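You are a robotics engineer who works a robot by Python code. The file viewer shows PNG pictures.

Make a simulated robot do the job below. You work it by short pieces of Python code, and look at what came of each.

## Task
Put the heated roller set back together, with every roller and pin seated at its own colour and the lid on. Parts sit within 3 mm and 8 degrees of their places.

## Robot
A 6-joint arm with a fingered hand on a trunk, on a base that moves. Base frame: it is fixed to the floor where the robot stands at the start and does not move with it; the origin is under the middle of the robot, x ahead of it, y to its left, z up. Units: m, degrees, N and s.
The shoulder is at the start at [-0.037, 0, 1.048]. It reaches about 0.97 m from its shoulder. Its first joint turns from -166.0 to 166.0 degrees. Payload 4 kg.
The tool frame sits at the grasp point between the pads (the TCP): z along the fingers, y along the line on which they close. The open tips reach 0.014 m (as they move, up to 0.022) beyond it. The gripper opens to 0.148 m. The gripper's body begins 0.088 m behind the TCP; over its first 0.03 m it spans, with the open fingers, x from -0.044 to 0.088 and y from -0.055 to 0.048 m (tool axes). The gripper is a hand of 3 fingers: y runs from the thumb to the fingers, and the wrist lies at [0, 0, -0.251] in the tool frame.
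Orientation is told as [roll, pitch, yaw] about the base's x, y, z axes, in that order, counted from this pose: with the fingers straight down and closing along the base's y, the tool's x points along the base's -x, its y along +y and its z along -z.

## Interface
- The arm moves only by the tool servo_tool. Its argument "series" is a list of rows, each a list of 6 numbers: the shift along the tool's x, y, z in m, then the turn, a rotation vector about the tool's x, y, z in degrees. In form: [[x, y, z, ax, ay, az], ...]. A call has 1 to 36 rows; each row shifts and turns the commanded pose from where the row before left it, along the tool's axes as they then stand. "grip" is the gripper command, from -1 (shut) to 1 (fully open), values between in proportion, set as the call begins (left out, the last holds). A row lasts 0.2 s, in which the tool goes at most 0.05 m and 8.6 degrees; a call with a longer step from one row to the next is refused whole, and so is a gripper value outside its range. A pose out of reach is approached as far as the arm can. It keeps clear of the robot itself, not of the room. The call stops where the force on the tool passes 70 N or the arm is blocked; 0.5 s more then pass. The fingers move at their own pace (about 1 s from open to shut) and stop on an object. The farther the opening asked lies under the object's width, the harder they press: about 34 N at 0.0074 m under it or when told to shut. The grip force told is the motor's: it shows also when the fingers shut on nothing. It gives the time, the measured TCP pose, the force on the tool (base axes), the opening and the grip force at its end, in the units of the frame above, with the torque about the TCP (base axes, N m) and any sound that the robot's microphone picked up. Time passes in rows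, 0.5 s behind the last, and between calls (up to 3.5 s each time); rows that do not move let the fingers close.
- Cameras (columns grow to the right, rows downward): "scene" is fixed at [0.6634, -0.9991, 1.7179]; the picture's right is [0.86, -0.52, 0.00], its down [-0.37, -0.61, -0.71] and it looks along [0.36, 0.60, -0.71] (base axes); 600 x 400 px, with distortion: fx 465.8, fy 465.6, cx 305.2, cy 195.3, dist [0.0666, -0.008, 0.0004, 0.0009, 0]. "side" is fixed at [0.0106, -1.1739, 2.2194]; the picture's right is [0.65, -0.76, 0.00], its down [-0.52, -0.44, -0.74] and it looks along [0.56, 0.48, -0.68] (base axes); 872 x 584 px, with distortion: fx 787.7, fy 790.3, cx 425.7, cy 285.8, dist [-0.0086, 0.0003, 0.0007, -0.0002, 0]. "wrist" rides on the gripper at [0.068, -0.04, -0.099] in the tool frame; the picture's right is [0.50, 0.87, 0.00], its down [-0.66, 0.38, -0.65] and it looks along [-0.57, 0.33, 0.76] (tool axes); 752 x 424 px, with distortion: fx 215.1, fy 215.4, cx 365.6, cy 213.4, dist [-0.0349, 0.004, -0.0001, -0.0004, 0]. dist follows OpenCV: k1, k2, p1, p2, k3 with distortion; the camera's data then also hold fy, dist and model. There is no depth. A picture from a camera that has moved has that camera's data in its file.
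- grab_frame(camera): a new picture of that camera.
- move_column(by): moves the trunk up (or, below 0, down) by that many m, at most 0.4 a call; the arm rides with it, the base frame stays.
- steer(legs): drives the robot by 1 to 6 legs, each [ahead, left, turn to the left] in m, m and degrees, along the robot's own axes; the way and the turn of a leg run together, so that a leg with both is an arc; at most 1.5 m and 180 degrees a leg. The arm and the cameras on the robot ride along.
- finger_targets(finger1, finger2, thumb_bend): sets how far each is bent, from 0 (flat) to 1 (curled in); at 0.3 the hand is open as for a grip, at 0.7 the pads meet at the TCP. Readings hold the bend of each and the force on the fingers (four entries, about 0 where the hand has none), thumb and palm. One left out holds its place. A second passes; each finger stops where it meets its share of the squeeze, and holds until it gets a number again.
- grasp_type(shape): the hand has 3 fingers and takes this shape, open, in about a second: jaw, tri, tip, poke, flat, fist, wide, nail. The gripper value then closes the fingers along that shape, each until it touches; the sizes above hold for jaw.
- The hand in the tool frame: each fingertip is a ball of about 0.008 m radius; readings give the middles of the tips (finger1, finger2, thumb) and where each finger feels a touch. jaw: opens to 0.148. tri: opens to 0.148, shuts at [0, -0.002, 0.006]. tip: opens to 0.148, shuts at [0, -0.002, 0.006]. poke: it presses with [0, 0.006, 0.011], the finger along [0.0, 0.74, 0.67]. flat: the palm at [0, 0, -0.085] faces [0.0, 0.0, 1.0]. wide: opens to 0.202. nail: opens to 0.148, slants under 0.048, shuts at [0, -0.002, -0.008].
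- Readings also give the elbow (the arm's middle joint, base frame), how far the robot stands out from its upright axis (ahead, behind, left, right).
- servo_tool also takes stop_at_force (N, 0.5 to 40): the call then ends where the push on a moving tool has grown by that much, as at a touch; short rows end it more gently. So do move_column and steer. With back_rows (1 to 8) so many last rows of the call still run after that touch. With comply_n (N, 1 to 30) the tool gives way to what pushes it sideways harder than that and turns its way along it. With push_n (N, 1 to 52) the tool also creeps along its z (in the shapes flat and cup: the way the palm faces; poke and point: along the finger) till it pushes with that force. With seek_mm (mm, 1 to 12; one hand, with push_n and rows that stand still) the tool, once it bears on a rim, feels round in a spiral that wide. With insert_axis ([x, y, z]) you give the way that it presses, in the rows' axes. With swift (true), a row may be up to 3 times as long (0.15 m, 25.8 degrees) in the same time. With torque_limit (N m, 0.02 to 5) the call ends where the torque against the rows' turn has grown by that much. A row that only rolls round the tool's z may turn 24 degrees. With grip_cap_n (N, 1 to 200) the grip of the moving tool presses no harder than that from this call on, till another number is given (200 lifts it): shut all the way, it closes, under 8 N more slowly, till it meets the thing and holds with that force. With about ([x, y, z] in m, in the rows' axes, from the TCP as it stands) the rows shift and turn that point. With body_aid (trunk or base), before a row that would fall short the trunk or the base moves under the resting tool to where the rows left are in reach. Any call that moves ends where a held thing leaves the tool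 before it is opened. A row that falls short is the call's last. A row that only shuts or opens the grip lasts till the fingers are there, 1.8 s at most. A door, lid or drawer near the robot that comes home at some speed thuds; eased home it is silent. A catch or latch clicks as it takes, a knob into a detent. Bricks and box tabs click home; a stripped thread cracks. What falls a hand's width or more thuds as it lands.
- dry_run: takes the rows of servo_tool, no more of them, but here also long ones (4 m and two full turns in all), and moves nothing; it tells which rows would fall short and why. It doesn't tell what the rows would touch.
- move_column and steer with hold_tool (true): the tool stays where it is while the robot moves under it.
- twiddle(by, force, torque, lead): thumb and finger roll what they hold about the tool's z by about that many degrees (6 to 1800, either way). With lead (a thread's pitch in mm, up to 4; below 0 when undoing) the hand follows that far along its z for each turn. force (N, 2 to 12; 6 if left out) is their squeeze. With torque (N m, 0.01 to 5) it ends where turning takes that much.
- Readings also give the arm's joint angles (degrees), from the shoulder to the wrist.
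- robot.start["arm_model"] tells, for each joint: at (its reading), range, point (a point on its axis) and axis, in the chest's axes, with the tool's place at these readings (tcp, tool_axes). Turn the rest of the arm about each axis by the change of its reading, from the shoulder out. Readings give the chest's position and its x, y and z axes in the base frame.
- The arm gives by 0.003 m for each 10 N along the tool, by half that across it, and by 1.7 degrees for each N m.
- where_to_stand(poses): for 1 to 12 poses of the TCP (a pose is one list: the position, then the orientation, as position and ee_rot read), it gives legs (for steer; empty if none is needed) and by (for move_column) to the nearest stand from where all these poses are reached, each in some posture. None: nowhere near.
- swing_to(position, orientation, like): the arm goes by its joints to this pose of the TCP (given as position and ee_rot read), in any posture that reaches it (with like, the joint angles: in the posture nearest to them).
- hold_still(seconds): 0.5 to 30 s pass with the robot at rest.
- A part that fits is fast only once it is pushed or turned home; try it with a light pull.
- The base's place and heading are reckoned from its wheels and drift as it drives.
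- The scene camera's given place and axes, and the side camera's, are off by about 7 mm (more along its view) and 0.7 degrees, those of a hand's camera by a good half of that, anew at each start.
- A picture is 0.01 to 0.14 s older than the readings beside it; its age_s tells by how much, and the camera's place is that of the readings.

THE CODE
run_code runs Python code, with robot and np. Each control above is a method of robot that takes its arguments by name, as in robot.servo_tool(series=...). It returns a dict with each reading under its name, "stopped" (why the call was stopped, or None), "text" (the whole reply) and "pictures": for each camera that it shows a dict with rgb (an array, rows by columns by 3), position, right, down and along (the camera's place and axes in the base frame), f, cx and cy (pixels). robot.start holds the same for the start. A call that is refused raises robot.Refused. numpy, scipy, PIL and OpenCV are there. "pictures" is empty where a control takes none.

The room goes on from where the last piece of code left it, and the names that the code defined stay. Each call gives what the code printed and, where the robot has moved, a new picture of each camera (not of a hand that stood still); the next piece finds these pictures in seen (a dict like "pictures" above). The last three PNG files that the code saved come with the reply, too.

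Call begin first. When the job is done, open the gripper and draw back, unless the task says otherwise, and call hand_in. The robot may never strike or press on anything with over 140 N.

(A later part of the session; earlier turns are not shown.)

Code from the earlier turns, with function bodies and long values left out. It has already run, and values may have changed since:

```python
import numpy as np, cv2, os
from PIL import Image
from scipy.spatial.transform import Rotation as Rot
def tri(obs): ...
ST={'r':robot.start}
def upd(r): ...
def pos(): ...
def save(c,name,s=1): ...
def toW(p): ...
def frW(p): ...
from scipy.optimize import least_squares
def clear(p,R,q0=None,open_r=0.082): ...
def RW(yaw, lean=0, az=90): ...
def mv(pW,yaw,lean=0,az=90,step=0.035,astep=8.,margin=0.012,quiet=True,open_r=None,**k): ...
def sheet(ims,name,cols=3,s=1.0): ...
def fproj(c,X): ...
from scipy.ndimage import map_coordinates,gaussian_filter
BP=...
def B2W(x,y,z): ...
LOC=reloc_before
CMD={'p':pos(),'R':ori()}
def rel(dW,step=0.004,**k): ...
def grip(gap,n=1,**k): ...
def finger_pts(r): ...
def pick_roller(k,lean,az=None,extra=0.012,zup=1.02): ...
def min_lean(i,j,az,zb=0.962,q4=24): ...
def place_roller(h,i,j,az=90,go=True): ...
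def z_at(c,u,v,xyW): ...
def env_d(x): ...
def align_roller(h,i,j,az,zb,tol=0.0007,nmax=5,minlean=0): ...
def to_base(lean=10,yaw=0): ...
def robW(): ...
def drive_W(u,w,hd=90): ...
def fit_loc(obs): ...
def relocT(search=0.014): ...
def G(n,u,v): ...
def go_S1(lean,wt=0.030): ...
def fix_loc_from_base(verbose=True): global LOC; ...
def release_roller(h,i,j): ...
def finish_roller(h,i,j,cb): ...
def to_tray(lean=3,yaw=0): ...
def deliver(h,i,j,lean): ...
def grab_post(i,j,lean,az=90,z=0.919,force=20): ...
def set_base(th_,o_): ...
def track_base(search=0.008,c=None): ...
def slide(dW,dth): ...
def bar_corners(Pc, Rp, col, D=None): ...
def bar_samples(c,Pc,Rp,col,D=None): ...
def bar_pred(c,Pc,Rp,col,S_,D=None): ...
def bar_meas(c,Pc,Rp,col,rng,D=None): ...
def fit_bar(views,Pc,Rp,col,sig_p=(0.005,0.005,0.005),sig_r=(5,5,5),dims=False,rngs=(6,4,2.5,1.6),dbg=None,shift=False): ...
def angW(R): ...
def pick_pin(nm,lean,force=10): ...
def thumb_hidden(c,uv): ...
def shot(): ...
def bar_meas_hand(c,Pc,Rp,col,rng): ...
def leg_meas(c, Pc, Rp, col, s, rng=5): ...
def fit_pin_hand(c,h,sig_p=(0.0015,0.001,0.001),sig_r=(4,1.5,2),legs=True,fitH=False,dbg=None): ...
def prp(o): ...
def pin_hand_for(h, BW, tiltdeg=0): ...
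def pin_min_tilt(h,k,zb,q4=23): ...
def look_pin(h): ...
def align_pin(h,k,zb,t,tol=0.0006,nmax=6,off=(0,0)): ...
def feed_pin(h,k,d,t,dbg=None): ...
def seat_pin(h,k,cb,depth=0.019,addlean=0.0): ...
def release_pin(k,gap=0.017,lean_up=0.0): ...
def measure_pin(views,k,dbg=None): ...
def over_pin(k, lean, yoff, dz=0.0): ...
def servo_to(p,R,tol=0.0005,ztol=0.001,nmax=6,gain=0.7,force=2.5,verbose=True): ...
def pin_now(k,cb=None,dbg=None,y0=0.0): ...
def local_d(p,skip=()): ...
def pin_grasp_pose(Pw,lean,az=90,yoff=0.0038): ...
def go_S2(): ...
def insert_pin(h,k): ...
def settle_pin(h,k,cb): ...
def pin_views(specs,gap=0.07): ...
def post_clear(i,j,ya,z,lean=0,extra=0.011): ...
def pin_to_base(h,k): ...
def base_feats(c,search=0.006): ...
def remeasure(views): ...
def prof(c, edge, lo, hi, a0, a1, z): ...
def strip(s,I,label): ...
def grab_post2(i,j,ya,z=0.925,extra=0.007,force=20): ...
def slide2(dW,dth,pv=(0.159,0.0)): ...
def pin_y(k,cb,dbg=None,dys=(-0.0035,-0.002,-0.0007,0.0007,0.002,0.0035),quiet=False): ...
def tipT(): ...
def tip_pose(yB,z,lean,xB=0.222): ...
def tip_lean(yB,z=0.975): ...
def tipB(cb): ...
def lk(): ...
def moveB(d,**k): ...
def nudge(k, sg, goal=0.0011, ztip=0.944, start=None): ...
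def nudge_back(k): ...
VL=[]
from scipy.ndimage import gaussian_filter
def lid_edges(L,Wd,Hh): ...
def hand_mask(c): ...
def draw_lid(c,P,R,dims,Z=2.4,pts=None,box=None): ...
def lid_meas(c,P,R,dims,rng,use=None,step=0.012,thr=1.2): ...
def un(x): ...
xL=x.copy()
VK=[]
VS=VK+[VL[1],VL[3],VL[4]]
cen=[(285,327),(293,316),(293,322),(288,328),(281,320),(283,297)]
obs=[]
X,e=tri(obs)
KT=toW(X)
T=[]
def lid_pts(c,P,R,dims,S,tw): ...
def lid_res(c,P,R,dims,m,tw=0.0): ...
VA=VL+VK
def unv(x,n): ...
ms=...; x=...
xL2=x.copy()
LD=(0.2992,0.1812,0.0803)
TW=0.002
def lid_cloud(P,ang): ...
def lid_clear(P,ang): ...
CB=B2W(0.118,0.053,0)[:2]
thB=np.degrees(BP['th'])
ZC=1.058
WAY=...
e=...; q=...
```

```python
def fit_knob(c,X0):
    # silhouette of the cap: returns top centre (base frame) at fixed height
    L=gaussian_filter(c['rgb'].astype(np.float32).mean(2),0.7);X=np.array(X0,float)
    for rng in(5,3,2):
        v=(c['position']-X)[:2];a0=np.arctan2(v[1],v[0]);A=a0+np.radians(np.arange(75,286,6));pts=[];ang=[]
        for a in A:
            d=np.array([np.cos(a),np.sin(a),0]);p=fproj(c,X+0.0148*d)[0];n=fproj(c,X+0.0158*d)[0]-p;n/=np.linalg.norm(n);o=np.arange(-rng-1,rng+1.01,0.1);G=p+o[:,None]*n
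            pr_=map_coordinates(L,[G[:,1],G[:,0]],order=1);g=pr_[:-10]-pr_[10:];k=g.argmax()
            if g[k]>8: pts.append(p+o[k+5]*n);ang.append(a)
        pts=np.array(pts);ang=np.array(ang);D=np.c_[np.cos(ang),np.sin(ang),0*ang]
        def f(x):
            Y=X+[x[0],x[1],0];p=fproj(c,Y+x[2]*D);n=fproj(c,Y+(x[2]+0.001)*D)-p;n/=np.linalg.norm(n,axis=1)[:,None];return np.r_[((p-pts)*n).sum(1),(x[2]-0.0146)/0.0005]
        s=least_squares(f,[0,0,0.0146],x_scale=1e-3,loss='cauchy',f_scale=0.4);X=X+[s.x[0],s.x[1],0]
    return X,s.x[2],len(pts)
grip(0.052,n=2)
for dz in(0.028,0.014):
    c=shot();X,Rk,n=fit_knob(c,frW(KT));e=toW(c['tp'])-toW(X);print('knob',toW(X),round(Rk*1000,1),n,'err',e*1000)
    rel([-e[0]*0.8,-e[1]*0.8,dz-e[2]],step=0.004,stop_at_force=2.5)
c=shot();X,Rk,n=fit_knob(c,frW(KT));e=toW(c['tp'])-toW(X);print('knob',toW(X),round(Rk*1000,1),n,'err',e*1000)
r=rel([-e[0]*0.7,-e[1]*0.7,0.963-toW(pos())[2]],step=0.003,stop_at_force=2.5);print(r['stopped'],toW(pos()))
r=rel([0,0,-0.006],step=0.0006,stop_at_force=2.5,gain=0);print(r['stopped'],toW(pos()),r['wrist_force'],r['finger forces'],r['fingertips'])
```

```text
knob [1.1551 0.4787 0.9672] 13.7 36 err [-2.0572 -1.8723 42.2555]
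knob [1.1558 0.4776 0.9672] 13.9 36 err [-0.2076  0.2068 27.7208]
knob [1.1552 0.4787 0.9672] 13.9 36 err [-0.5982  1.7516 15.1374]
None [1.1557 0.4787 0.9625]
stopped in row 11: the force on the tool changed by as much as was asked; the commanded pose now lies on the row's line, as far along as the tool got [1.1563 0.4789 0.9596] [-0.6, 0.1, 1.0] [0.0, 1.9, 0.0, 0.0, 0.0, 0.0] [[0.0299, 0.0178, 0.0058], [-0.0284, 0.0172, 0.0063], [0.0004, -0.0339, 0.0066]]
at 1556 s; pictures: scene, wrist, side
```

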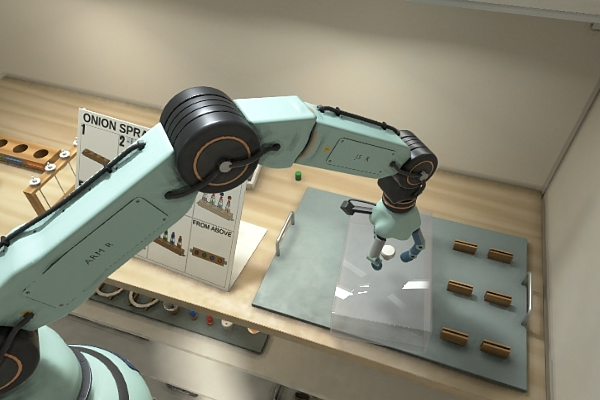

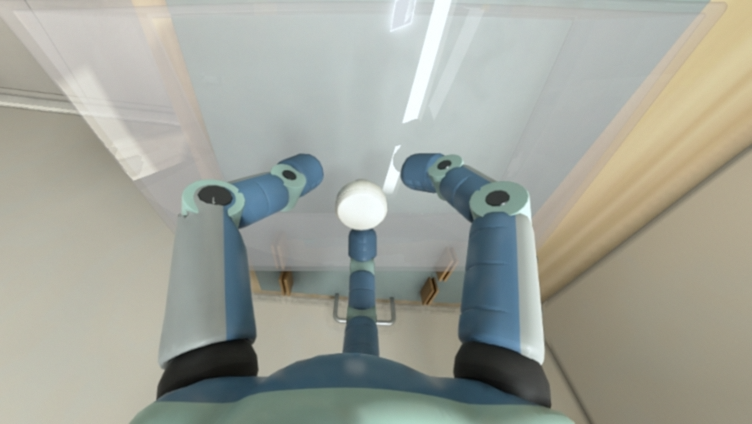

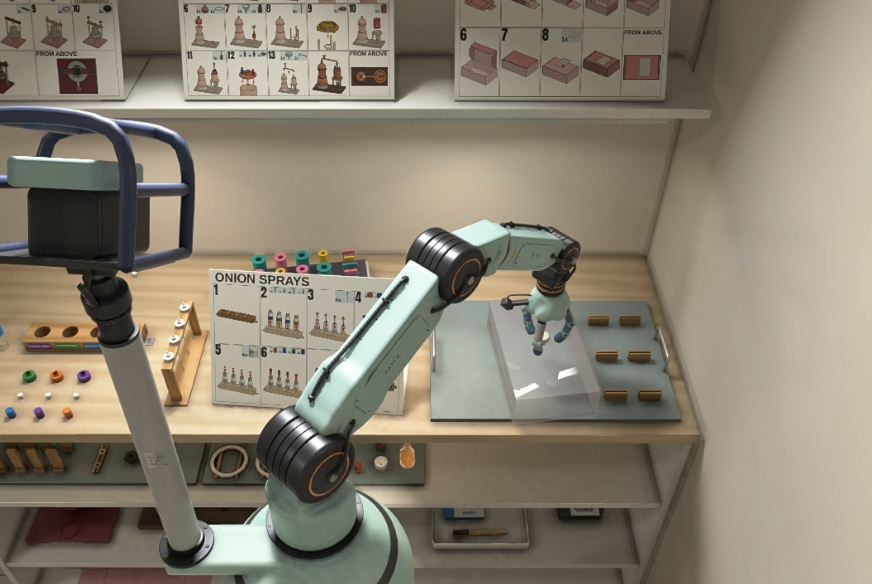

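```python
rel([0,0,0.0025],step=0.001,gain=0)
def lid_fit(c,P0,R0,sig_p=(0.002,0.002,0.0007),sig_r=(1.0,1.0,1.5),rngs=(4,2.5,1.6),use=None,knob=True,thr=1.0):
    # P: centre of the lid's top face
    x=np.zeros(6);unx=lambda x:(P0+R0@x[:3],R0@Rot.from_rotvec(x[3:]).as_matrix())
    for rng in rngs:
        m=lid_meas(c,*unx(x),LD,rng,use=use or (lambda nm:nm[0]!='v'),step=0.008,thr=thr)
        def f(x):
            r=lid_res(c,*unx(x),LD,m,TW);s_=max(0.35,rng/5);return np.r_[np.sign(r)*np.sqrt(np.log1p((r/s_)**2))*0.8,x[:3]/np.array(sig_p),x[3:]/np.radians(sig_r)]
        x=least_squares(f,x,x_scale=1e-3).x
    P,R=unx(x);r=lid_res(c,P,R,LD,m,TW);nm=np.array([q[2] for q in m[0]])
    return {'P':P,'R':R,'Pt':c['tR'].T@(P-c['tp']),'Rt':c['tR'].T@R,'m':m,'st':{str(k):(int((nm==k).sum()),int((np.abs(r[nm==k])<0.6).sum()),round(float(np.median(r[nm==k])),1)) for k in sorted(set(nm))}}
def shotL():
    c=shot();c['open_r']=float(np.linalg.norm(np.array(ST['r']['fingertips'])[:,:2],axis=1).mean());return c
PL=frW([1.1552,0.4787,0.9453]);RL=LOC['R']@Rot.from_euler('z',98.09,degrees=True).as_matrix();T=[]
for ps in(-22,-47):
    mv(toW(CMD['p']),ps,0,90,astep=5);c=shotL();o=lid_fit(c,PL,RL);print(ps,toW(o['P']),Rot.from_matrix(LOC['R'].T@o['R']).as_euler('xyz',degrees=True),o['st'])
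    T.append(draw_lid(c,o['P'],o['R'],LD,pts=o['m'][1],box=(0,0,752,330)))
sheet(T,'a.png',1)
```

```text
-22 [1.1556 0.4793 0.9446] [-0.126   0.0565 97.957 ] {'b0': (17, 10, 0.1), 'b1': (3, 0, 2.2), 'b2': (4, 0, 4.8), 'b3': (1, 0, 1.5), 't0': (19, 19, -0.1), 't1': (17, 17, -0.0), 't3': (14, 12, 0.0)}
-47 [1.1553 0.4789 0.9448] [-0.2478 -0.0481 98.0245] {'b0': (13, 11, 0.2), 'b1': (4, 0, 1.5), 'b2': (6, 0, 2.8), 'b3': (4, 2, 1.0), 't0': (23, 23, -0.0), 't1': (15, 15, -0.1), 't2': (16, 13, 0.0), 't3': (10, 7, -0.1)}
at 1559 s; pictures: scene, wrist, side, a.png
```

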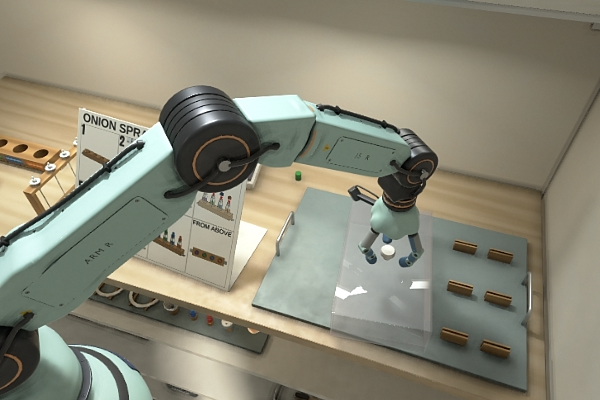

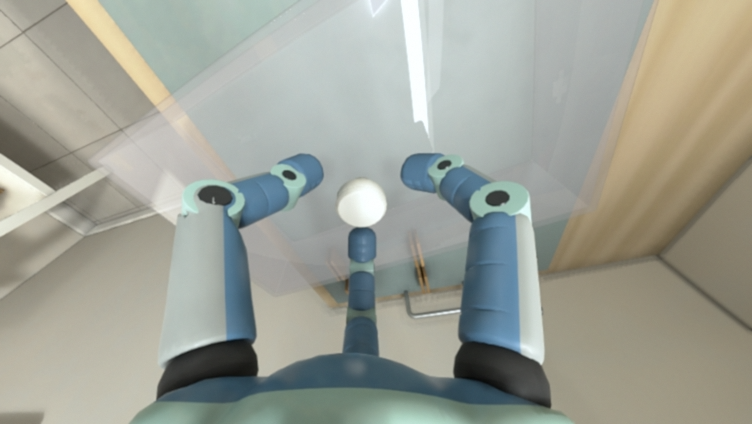

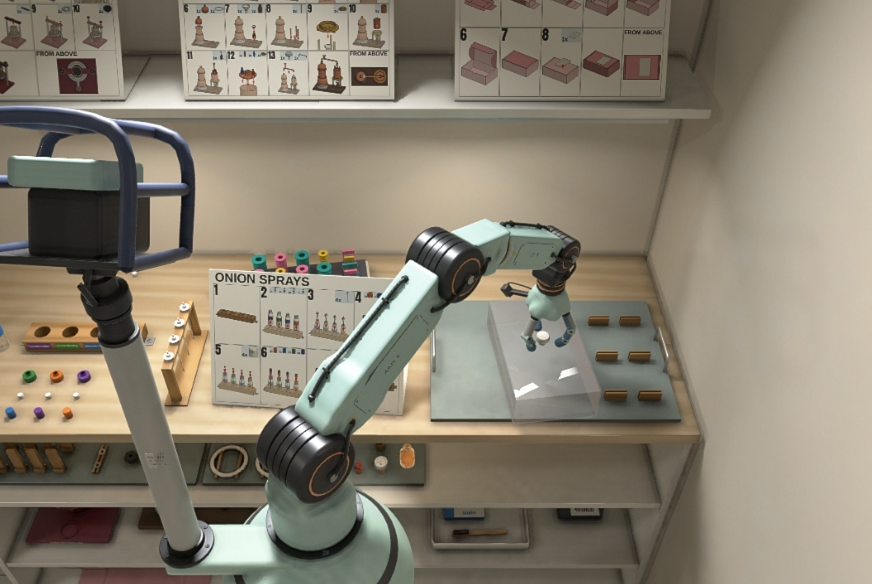

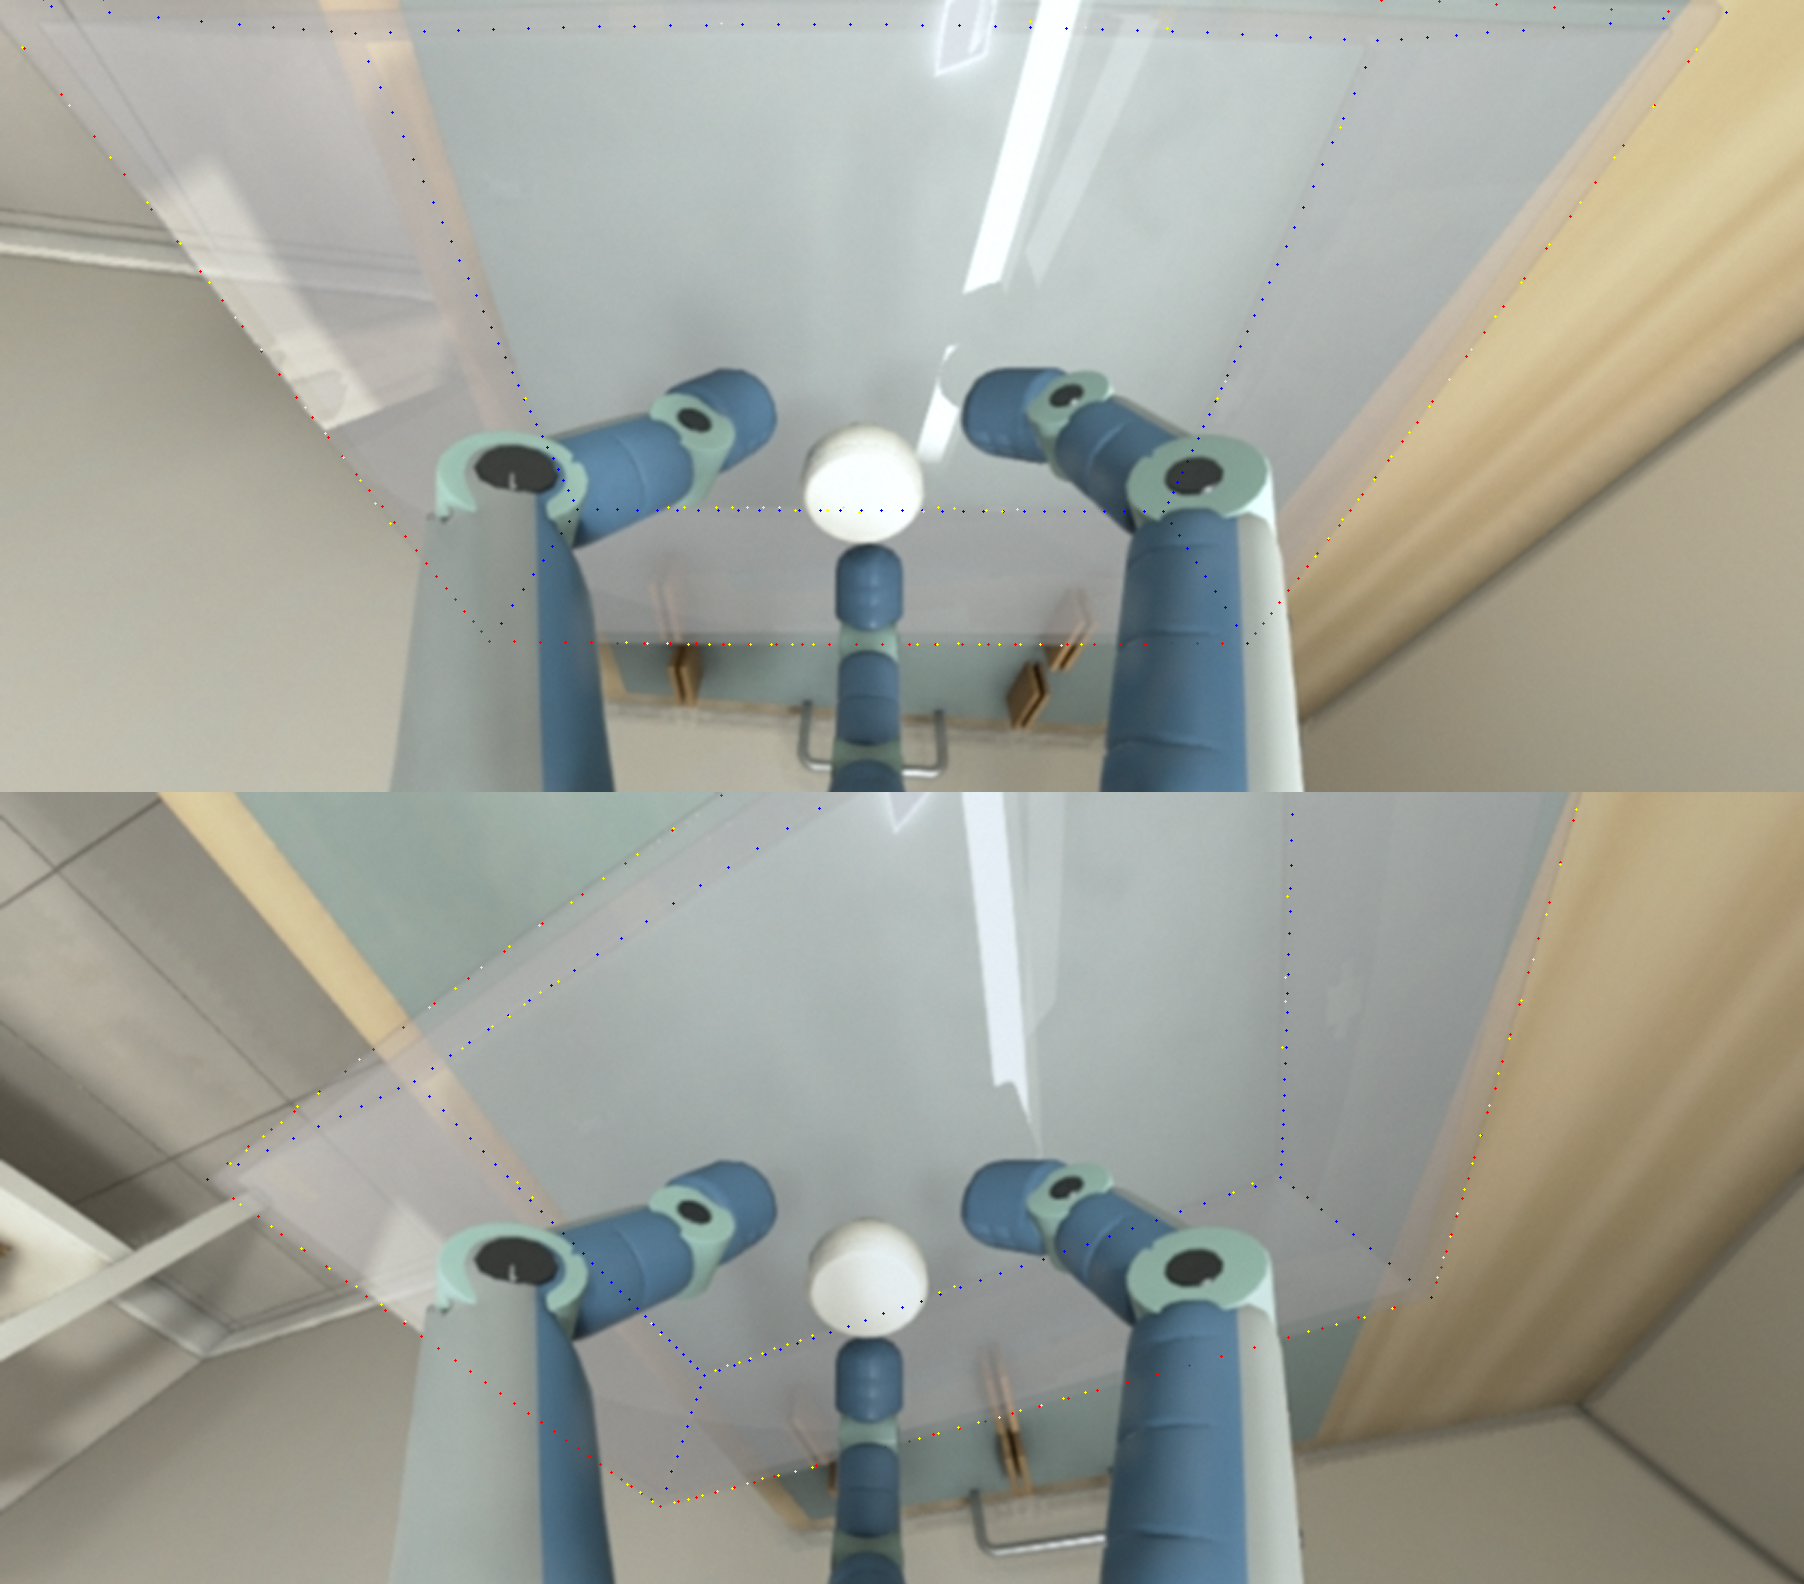

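```python
cL47=c;oL47=o
def lprof(c,P,R,axis,lo,hi,a0,a1,z):
    s=np.arange(lo,hi,0.00005);t=np.linspace(a0,a1,41);S,T=np.meshgrid(s,t)
    Q=np.stack([S,T,0*S+z],-1) if axis=='x' else np.stack([T,S,0*S+z],-1)
    uv=fproj(c,P+Q.reshape(-1,3)@R.T).reshape(len(t),len(s),2)
    I=np.stack([map_coordinates(c['rgb'][...,i].astype(np.float32),[uv[...,1],uv[...,0]],order=3,mode='constant') for i in range(3)],-1)
    return s,I.mean(0)
def plotp(s,I,label):
    im=np.full((130,1300,3),255,np.uint8);X=np.linspace(0,1299,len(s)).astype(int);lum=I.mean(1);ok=lum>20
    for y,col in((lum,(0,0,0)),(I[:,0]-I[:,1],(200,0,200))):
        yy=(y-y[ok].min())/(np.ptp(y[ok])+1e-6);cv2.polylines(im,[np.c_[X,115-np.clip(yy,0,1)*100].astype(np.int32)[ok]],False,col,1)
    for k,x in enumerate(s):
        m=round(x*20000)
        if m%20==0: cv2.line(im,(X[k],0),(X[k],130),(200,200,255),1);cv2.putText(im,str(m//20),(X[k]+2,128),0,0.35,(255,0,0),1)
    cv2.putText(im,label+f' range {np.ptp(lum[ok]):.0f}',(3,12),0,0.45,(0,0,255),1);return im
rows=[]
for nm,v,PR in(('now',cL47,(oL47['P'],oL47['R'])),('K1',VK[1],unv(xL2,6)[:2]),('K2',VK[2],unv(xL2,7)[:2])):
    cl=PR[1].T@(v['position']-PR[0])
    for z in(0,-LD[2]):
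        a=(-0.07,-0.02) if nm=='now' else(-0.06,-0.01)
        rows.append(plotp(*lprof(v,*PR,'y',0.078,0.104,*a,z),f'{nm} cam {np.round(cl*1000)} plane {z}'))
rows.append(plotp(*lprof(cL47,oL47['P'],oL47['R'],'x',0.138,0.164,-0.04,0.02,-LD[2]),'short wall, rim plane'))
rows.append(plotp(*lprof(cL47,oL47['P'],oL47['R'],'x',0.138,0.164,-0.04,0.02,0),'short wall, top plane'))
Image.fromarray(np.concatenate(rows)).save('a.png')
I=cL47['rgb'].astype(np.float32)[0:190,60:360];I=np.clip((I-120)*3.2,0,255).astype(np.uint8);save(I,'b.png',5)
```

```text
at 1559 s; pictures: a.png, b.png
```

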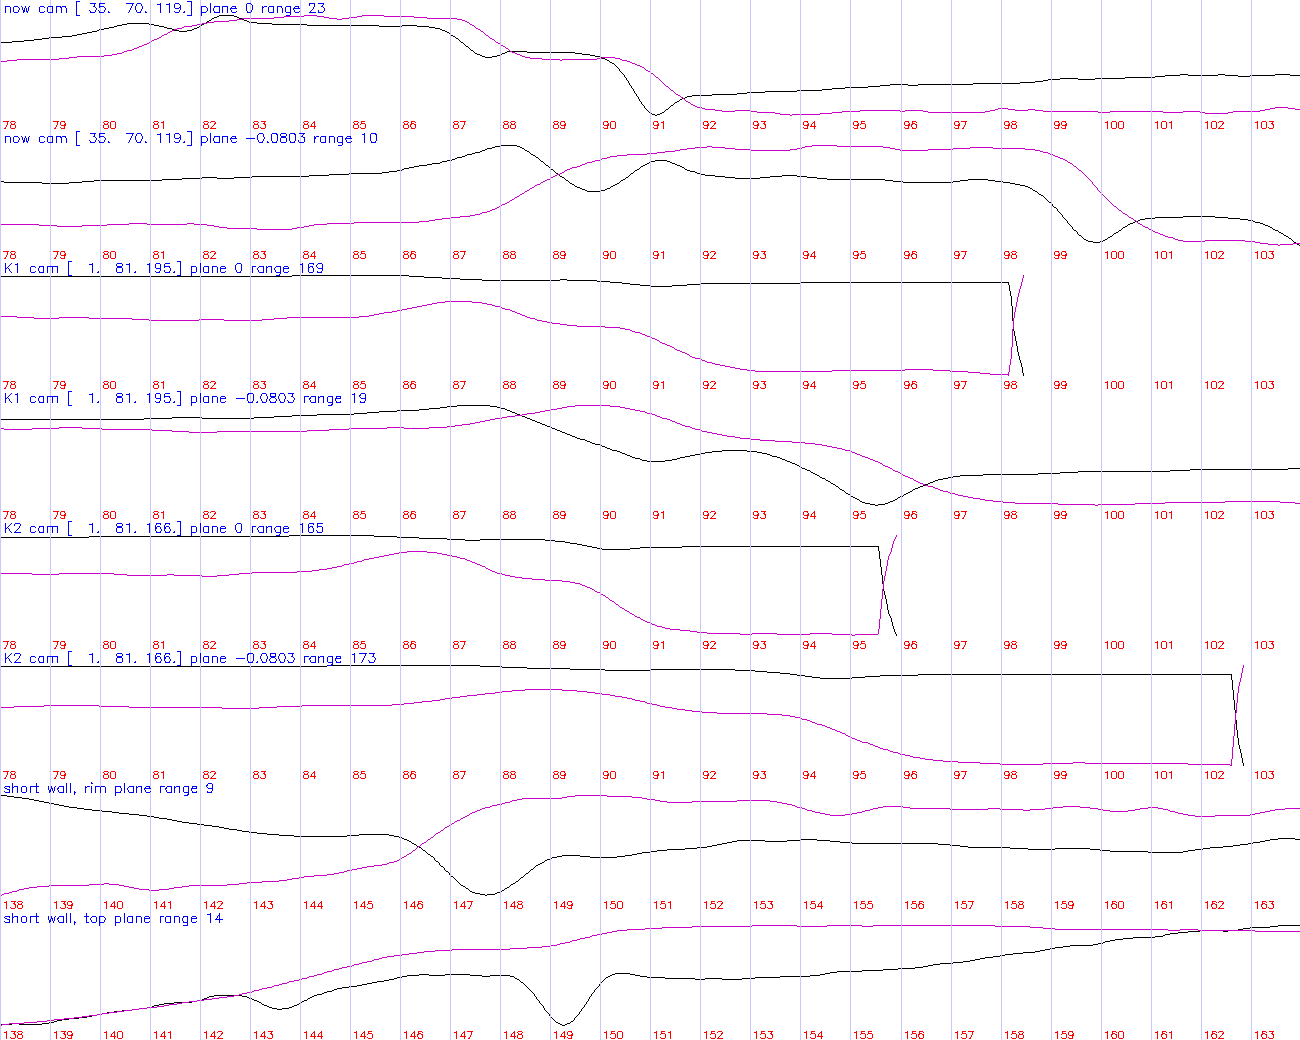

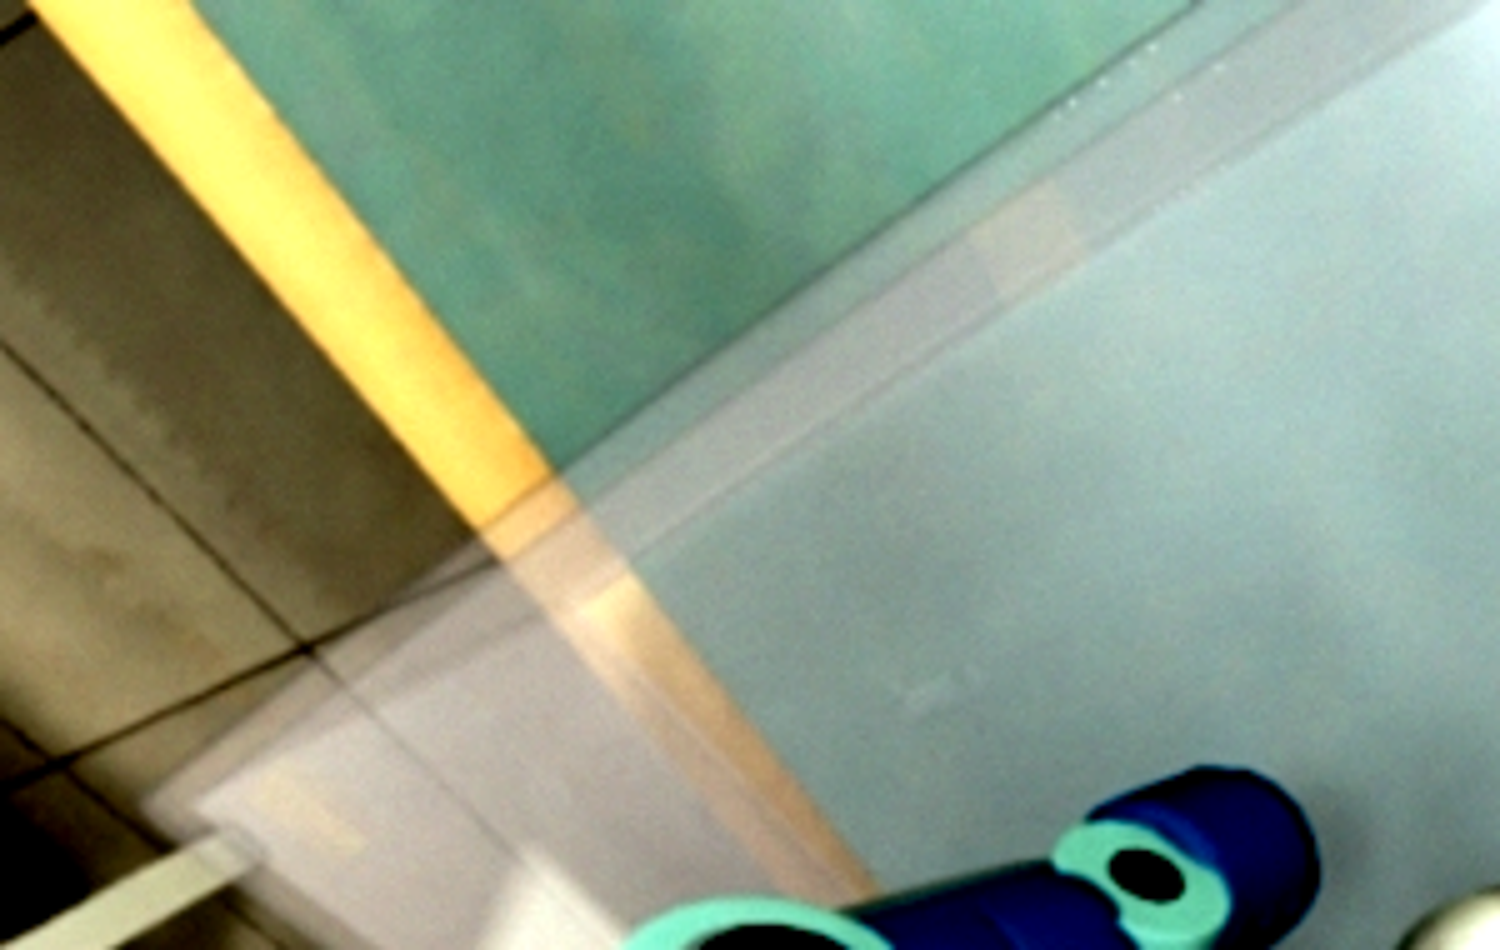

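```python
LD=(0.2993,0.1822,0.0803);TW=0.003
for it in range(4):
    c=shotL();X,Rk,n=fit_knob(c,frW(KT));o=lid_fit(c,PL,RL);e=toW(c['tp'])-np.r_[(toW(X)[:2]+toW(o['P'])[:2])/2,0.961];print('err',(e*1000).round(1),((toW(X)-toW(o['P']))*1000).round(1))
    if np.linalg.norm(e[:2])<0.0008 and abs(e[2])<0.0008: break
    rel(-e*0.7,step=0.001,stop_at_force=2.5)
F0=np.array(upd(robot.hold_still(seconds=1.5))['wrist_force']);hL={'Pt':o['Pt'],'Rt':o['Rt']}
r=grip(0,n=3,grip_cap_n=6);print(r['finger_gap'],r['finger forces'],r['wrist_force']);r=grip(0,n=3,grip_cap_n=22);print(r['finger_gap'],r['finger forces'],r['fingertips'],r['wrist_force'])
r=rel([0,0,0.02],step=0.002,stop_at_force=12);print(r['stopped']);r=upd(robot.hold_still(seconds=2));print('load',np.array(r['wrist_force'])-F0,r['finger_gap'],r['finger forces'],r['fingertips'])
def look_lid(hL,c=None,**k):
    c=c or shotL();o=lid_fit(c,c['tp']+c['tR']@hL['Pt'],c['tR']@hL['Rt'],**k);return c,o
def prl(o):
    print(' Pt',(o['Pt']*1000).round(1),'rot in hand',Rot.from_matrix(hL0['Rt'].T@o['Rt']).as_rotvec(degrees=True).round(2),'W euler',Rot.from_matrix(LOC['R'].T@o['R']).as_euler('xyz',degrees=True).round(2),o['st'])
hL0=dict(hL);c,o=look_lid(hL,sig_p=(0.002,0.002,0.002),sig_r=(2,2,2),rngs=(7,4,2.5,1.6));prl(o);hL=o
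Image.fromarray(draw_lid(c,o['P'],o['R'],LD,pts=o['m'][1],box=(0,0,752,330))).save('a.png')
```

```text
err [-0.3 -0.4  1.4] [ 0.7 -0.7 22.7]
err [ 0.  -1.3  0.2] [ 1.  -0.9 22.3]
err [ 1.1  0.4 -0.6] [-0.1 -0.4 23.4]
err [-0.2  0.  -0.6] [ 0.4 -0.6 23.1]
0.0239 [3.3, 4.1, 0.1, 0.0, 3.9, 0.1] [0.2, 0.8, -0.8]
0.0252 [11.7, 12.0, 0.1, 0.0, 11.4, 0.1] [[0.0169, 0.0096, 0.005], [-0.0166, 0.0105, 0.0053], [-0.0002, -0.0188, 0.0056]] [-0.6, 0.0, -0.2]
None
load [ 0.2  0.7 -3.1] 0.0246 [17.4, 19.9, 0.1, 0.1, 17.0, 0.0] [[0.0157, 0.0105, 0.0045], [-0.0159, 0.0109, 0.006], [-0.0003, -0.0176, 0.0046]]
 Pt [-3.  -0.8 14.5] rot in hand [-0.72 -0.53  1.01] W euler [-0.66 -0.59 99.19] {'b0': (1, 0, 2.0), 'b3': (3, 0, 1.3), 't0': (22, 22, 0.0), 't1': (14, 5, -0.4), 't2': (18, 16, 0.0), 't3': (4, 3, -0.1)}
at 1571 s; pictures: scene, wrist, side, a.png
```

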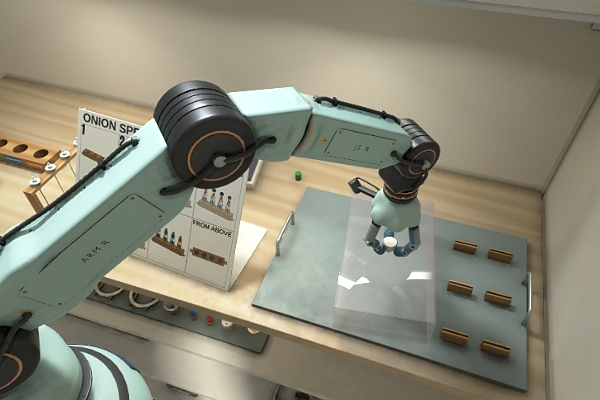

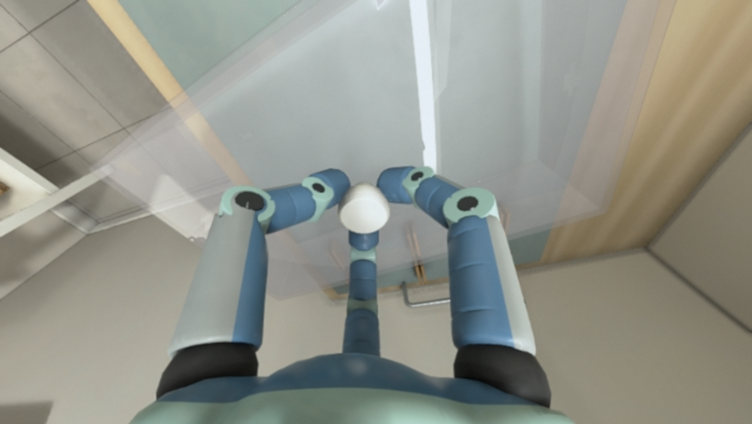

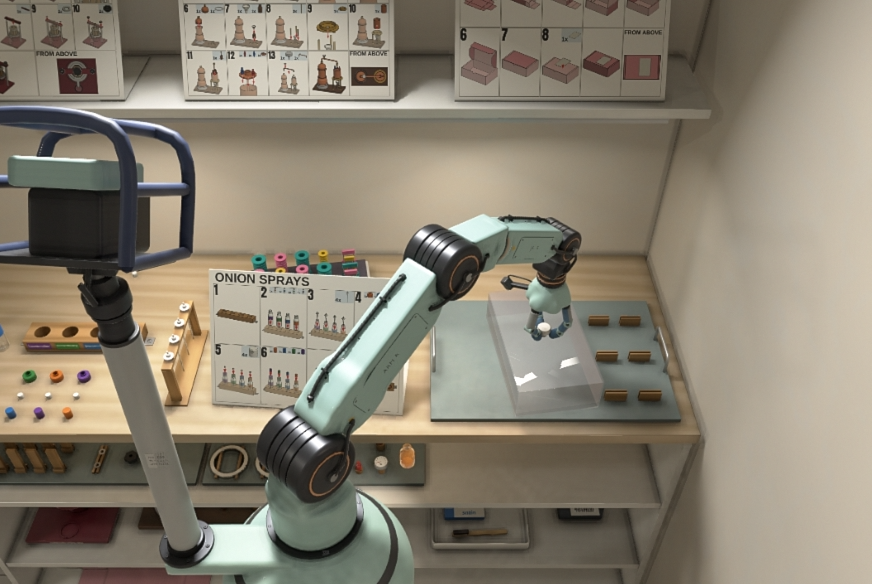

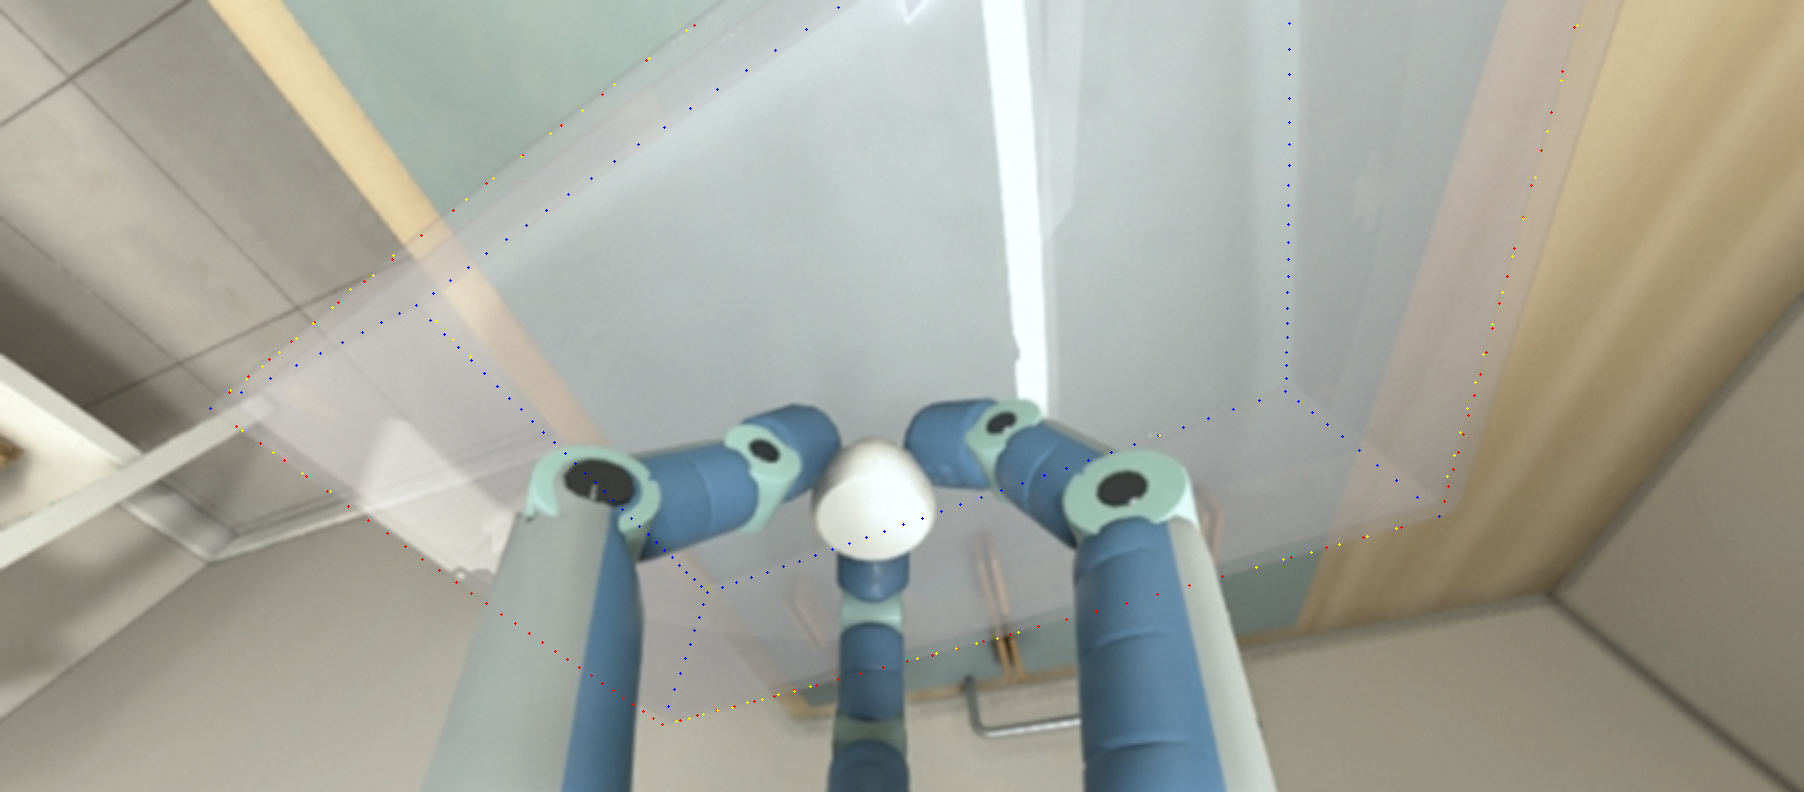

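```python
from scipy.optimize import minimize
KH=0.022
def knob_pts(c,P,R,rng=4):
    L=gaussian_filter(c['rgb'].astype(np.float32).mean(2),0.7);X=P+KH*R[:,2];v=R.T@(c['position']-X);a0=np.arctan2(v[1],v[0]);pts=[];D=[];N=[]
    for a in a0+np.radians(np.arange(85,276,8)):
        d=np.array([np.cos(a),np.sin(a),0]);p=fproj(c,X+0.014*R@d)[0];n=fproj(c,X+0.015*R@d)[0]-p;n/=np.linalg.norm(n);o=np.arange(-rng-1,rng+1.01,0.1);G=p+o[:,None]*n
        pr_=map_coordinates(L,[G[:,1],G[:,0]],order=1);g=pr_[:-10]-pr_[10:];k=g.argmax()
        if g[k]>8: pts.append(p+o[k+5]*n);D.append(d);N.append(n)
    return np.array(pts),np.array(D),np.array(N)
def knob_res(c,P,R,kp,Rk=0.0142): return((fproj(c,P+(kp[1]*Rk+[0,0,KH])@R.T)-kp[0])*kp[2]).sum(1)
def edge_score_fn(c,P,R):
    lid_meas(c,P,R,LD,1,use=lambda n:False)
    sm=[gaussian_filter(s,1.0) for s in c['sm']];G=np.stack([np.stack(np.gradient(s)[::-1],-1) for s in sm],-2)
    S=[(e,t,nm) for e,(nm,p,q) in enumerate(lid_edges(*LD)) if nm[0]!='v' for t in np.arange(0.02,0.99,0.004/np.linalg.norm(q-p))]
    Q=(lid_pts(c,P,R,LD,S,TW)-P)@R;Q2=(lid_pts(c,P,R,LD,[(e,t+0.005,nm) for e,t,nm in S],TW)-P)@R
    v=P+Q@R.T-c['position'];ok=v@c['along']/np.linalg.norm(v,axis=1)>0.42;Q,Q2=Q[ok],Q2[ok];eid=np.array([s[0] for s in S])[ok]
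    def sc(P,R):
        uv=fproj(c,P+Q@R.T);d=fproj(c,P+Q2@R.T)-uv;n=np.c_[d[:,1],-d[:,0]]/np.linalg.norm(d,axis=1)[:,None]
        x=np.clip(np.round(uv[:,0]),0,751).astype(int);y=np.clip(np.round(uv[:,1]),0,423).astype(int);ok=(x>2)&(x<749)&(y>2)&(c['hm'][y,x]==0)
        g=np.einsum('nij,nj->ni',G[y,x],n);lum=g.mean(1);gm=np.sqrt(0.3*lum**2+8*((g-lum[:,None])**2).sum(1));return float((np.tanh(gm/1.5)*ok).sum())
    return sc
def lid_fit2(c,P0,R0,rngs=(3,2,1.5),sig_r=1.0,thr=0.7,sig_z=0.001):
    x=np.zeros(6);unx=lambda x:(P0+R0@x[:3],R0@Rot.from_rotvec(x[3:]).as_matrix())
    for rng in rngs:
        m=lid_meas(c,*unx(x),LD,rng,use=lambda nm:nm[0]!='v',step=0.008,thr=thr);kp=knob_pts(c,*unx(x),rng=3)
        def f(x):
            r=lid_res(c,*unx(x),LD,m,TW);s_=max(0.35,rng/5);k=knob_res(c,*unx(x),kp);return np.r_[np.sign(r)*np.sqrt(np.log1p((r/s_)**2))*0.8,np.sign(k)*np.sqrt(np.log1p((k/0.6)**2))*0.7,x[:2]/0.002,x[2]/sig_z,x[3:]/np.radians(sig_r)]
        x=least_squares(f,x,x_scale=1e-3).x
    P,R=unx(x);r=lid_res(c,P,R,LD,m,TW);nm=np.array([q[2] for q in m[0]])
    st={str(k):(int((nm==k).sum()),int((np.abs(r[nm==k])<0.6).sum()),round(float(np.median(r[nm==k])),1)) for k in sorted(set(nm))};st['knob']=round(float(np.median(np.abs(knob_res(c,P,R,kp)))),2)
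    return {'P':P,'R':R,'Pt':c['tR'].T@(P-c['tp']),'Rt':c['tR'].T@R,'m':m,'st':st,'inl':int((np.abs(r)<0.6).sum())}
def lid_search(c,hL,span=4,stepd=0.5):
    P,R=c['tp']+c['tR']@hL['Pt'],c['tR']@hL['Rt']
    for it in range(2):
        kp=knob_pts(c,P,R,6);x=least_squares(lambda x:knob_res(c,P+R@[x[0],x[1],0],R,kp),[0,0],x_scale=1e-3,loss='cauchy',f_scale=0.6).x;P=P+R@[x[0],x[1],0]
    K=P+KH*R[:,2];sc=edge_score_fn(c,P,R);g=np.arange(-span,span+.01,stepd);out=[]
    for a in g:
        for b in g:
            for y in g:
                R2=R@Rot.from_rotvec([a,b,y],degrees=True).as_matrix();out.append((sc(K-KH*R2[:,2],R2),a,b,y))
    out.sort(reverse=True);res=[]
    for s,a,b,y in out[:8]:
        R2=R@Rot.from_rotvec([a,b,y],degrees=True).as_matrix();res.append(lid_fit2(c,K-KH*R2[:,2],R2))
    print([(round(s),a,b,y,o['inl']) for (s,a,b,y),o in zip(np.array(out[:8]).tolist(),res)]);return max(res,key=lambda o:o['inl'])
o=lid_search(c,hL0);prl(o);hL=o
print('check on the tray picture');oo=lid_fit2(cL47,oL47['P'],oL47['R']);print(toW(oo['P']),Rot.from_matrix(LOC['R'].T@oo['R']).as_euler('xyz',degrees=True),oo['st'])
Image.fromarray(draw_lid(c,o['P'],o['R'],LD,pts=o['m'][1],box=(0,0,752,330))).save('a.png')
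```

```text
[(226, 2.0, -2.0, 1.0, 48), (223, 2.0, -2.0, 0.5, 48), (221, 2.5, -2.0, 1.0, 42), (218, 2.5, -2.0, 1.5, 32), (216, 2.0, -2.0, 0.0, 20), (216, 3.0, -2.0, 1.5, 25), (216, 2.5, -1.5, 1.0, 36), (215, 3.0, -1.5, 1.5, 37)]
 Pt [-2.   3.6 15.2] rot in hand [ 0.16 -1.84  1.03] W euler [ 0.21 -1.9  99.2 ] {'b0': (10, 3, 0.9), 'b2': (22, 0, 5.7), 'b3': (6, 1, 1.6), 't0': (6, 6, -0.0), 't1': (15, 15, 0.0), 't2': (20, 14, 0.0), 't3': (9, 9, -0.1), 'knob': 0.17}
check on the tray picture
[1.1557 0.4788 0.9445] [ 0.0068 -0.1911 98.146 ] {'b0': (12, 0, 0.9), 'b1': (3, 0, 3.0), 'b2': (13, 0, 4.2), 'b3': (4, 0, 2.0), 't0': (23, 23, -0.2), 't1': (15, 15, 0.0), 't2': (16, 14, -0.1), 't3': (10, 4, -0.0), 'knob': 0.48}
at 1571 s; pictures: a.png
```

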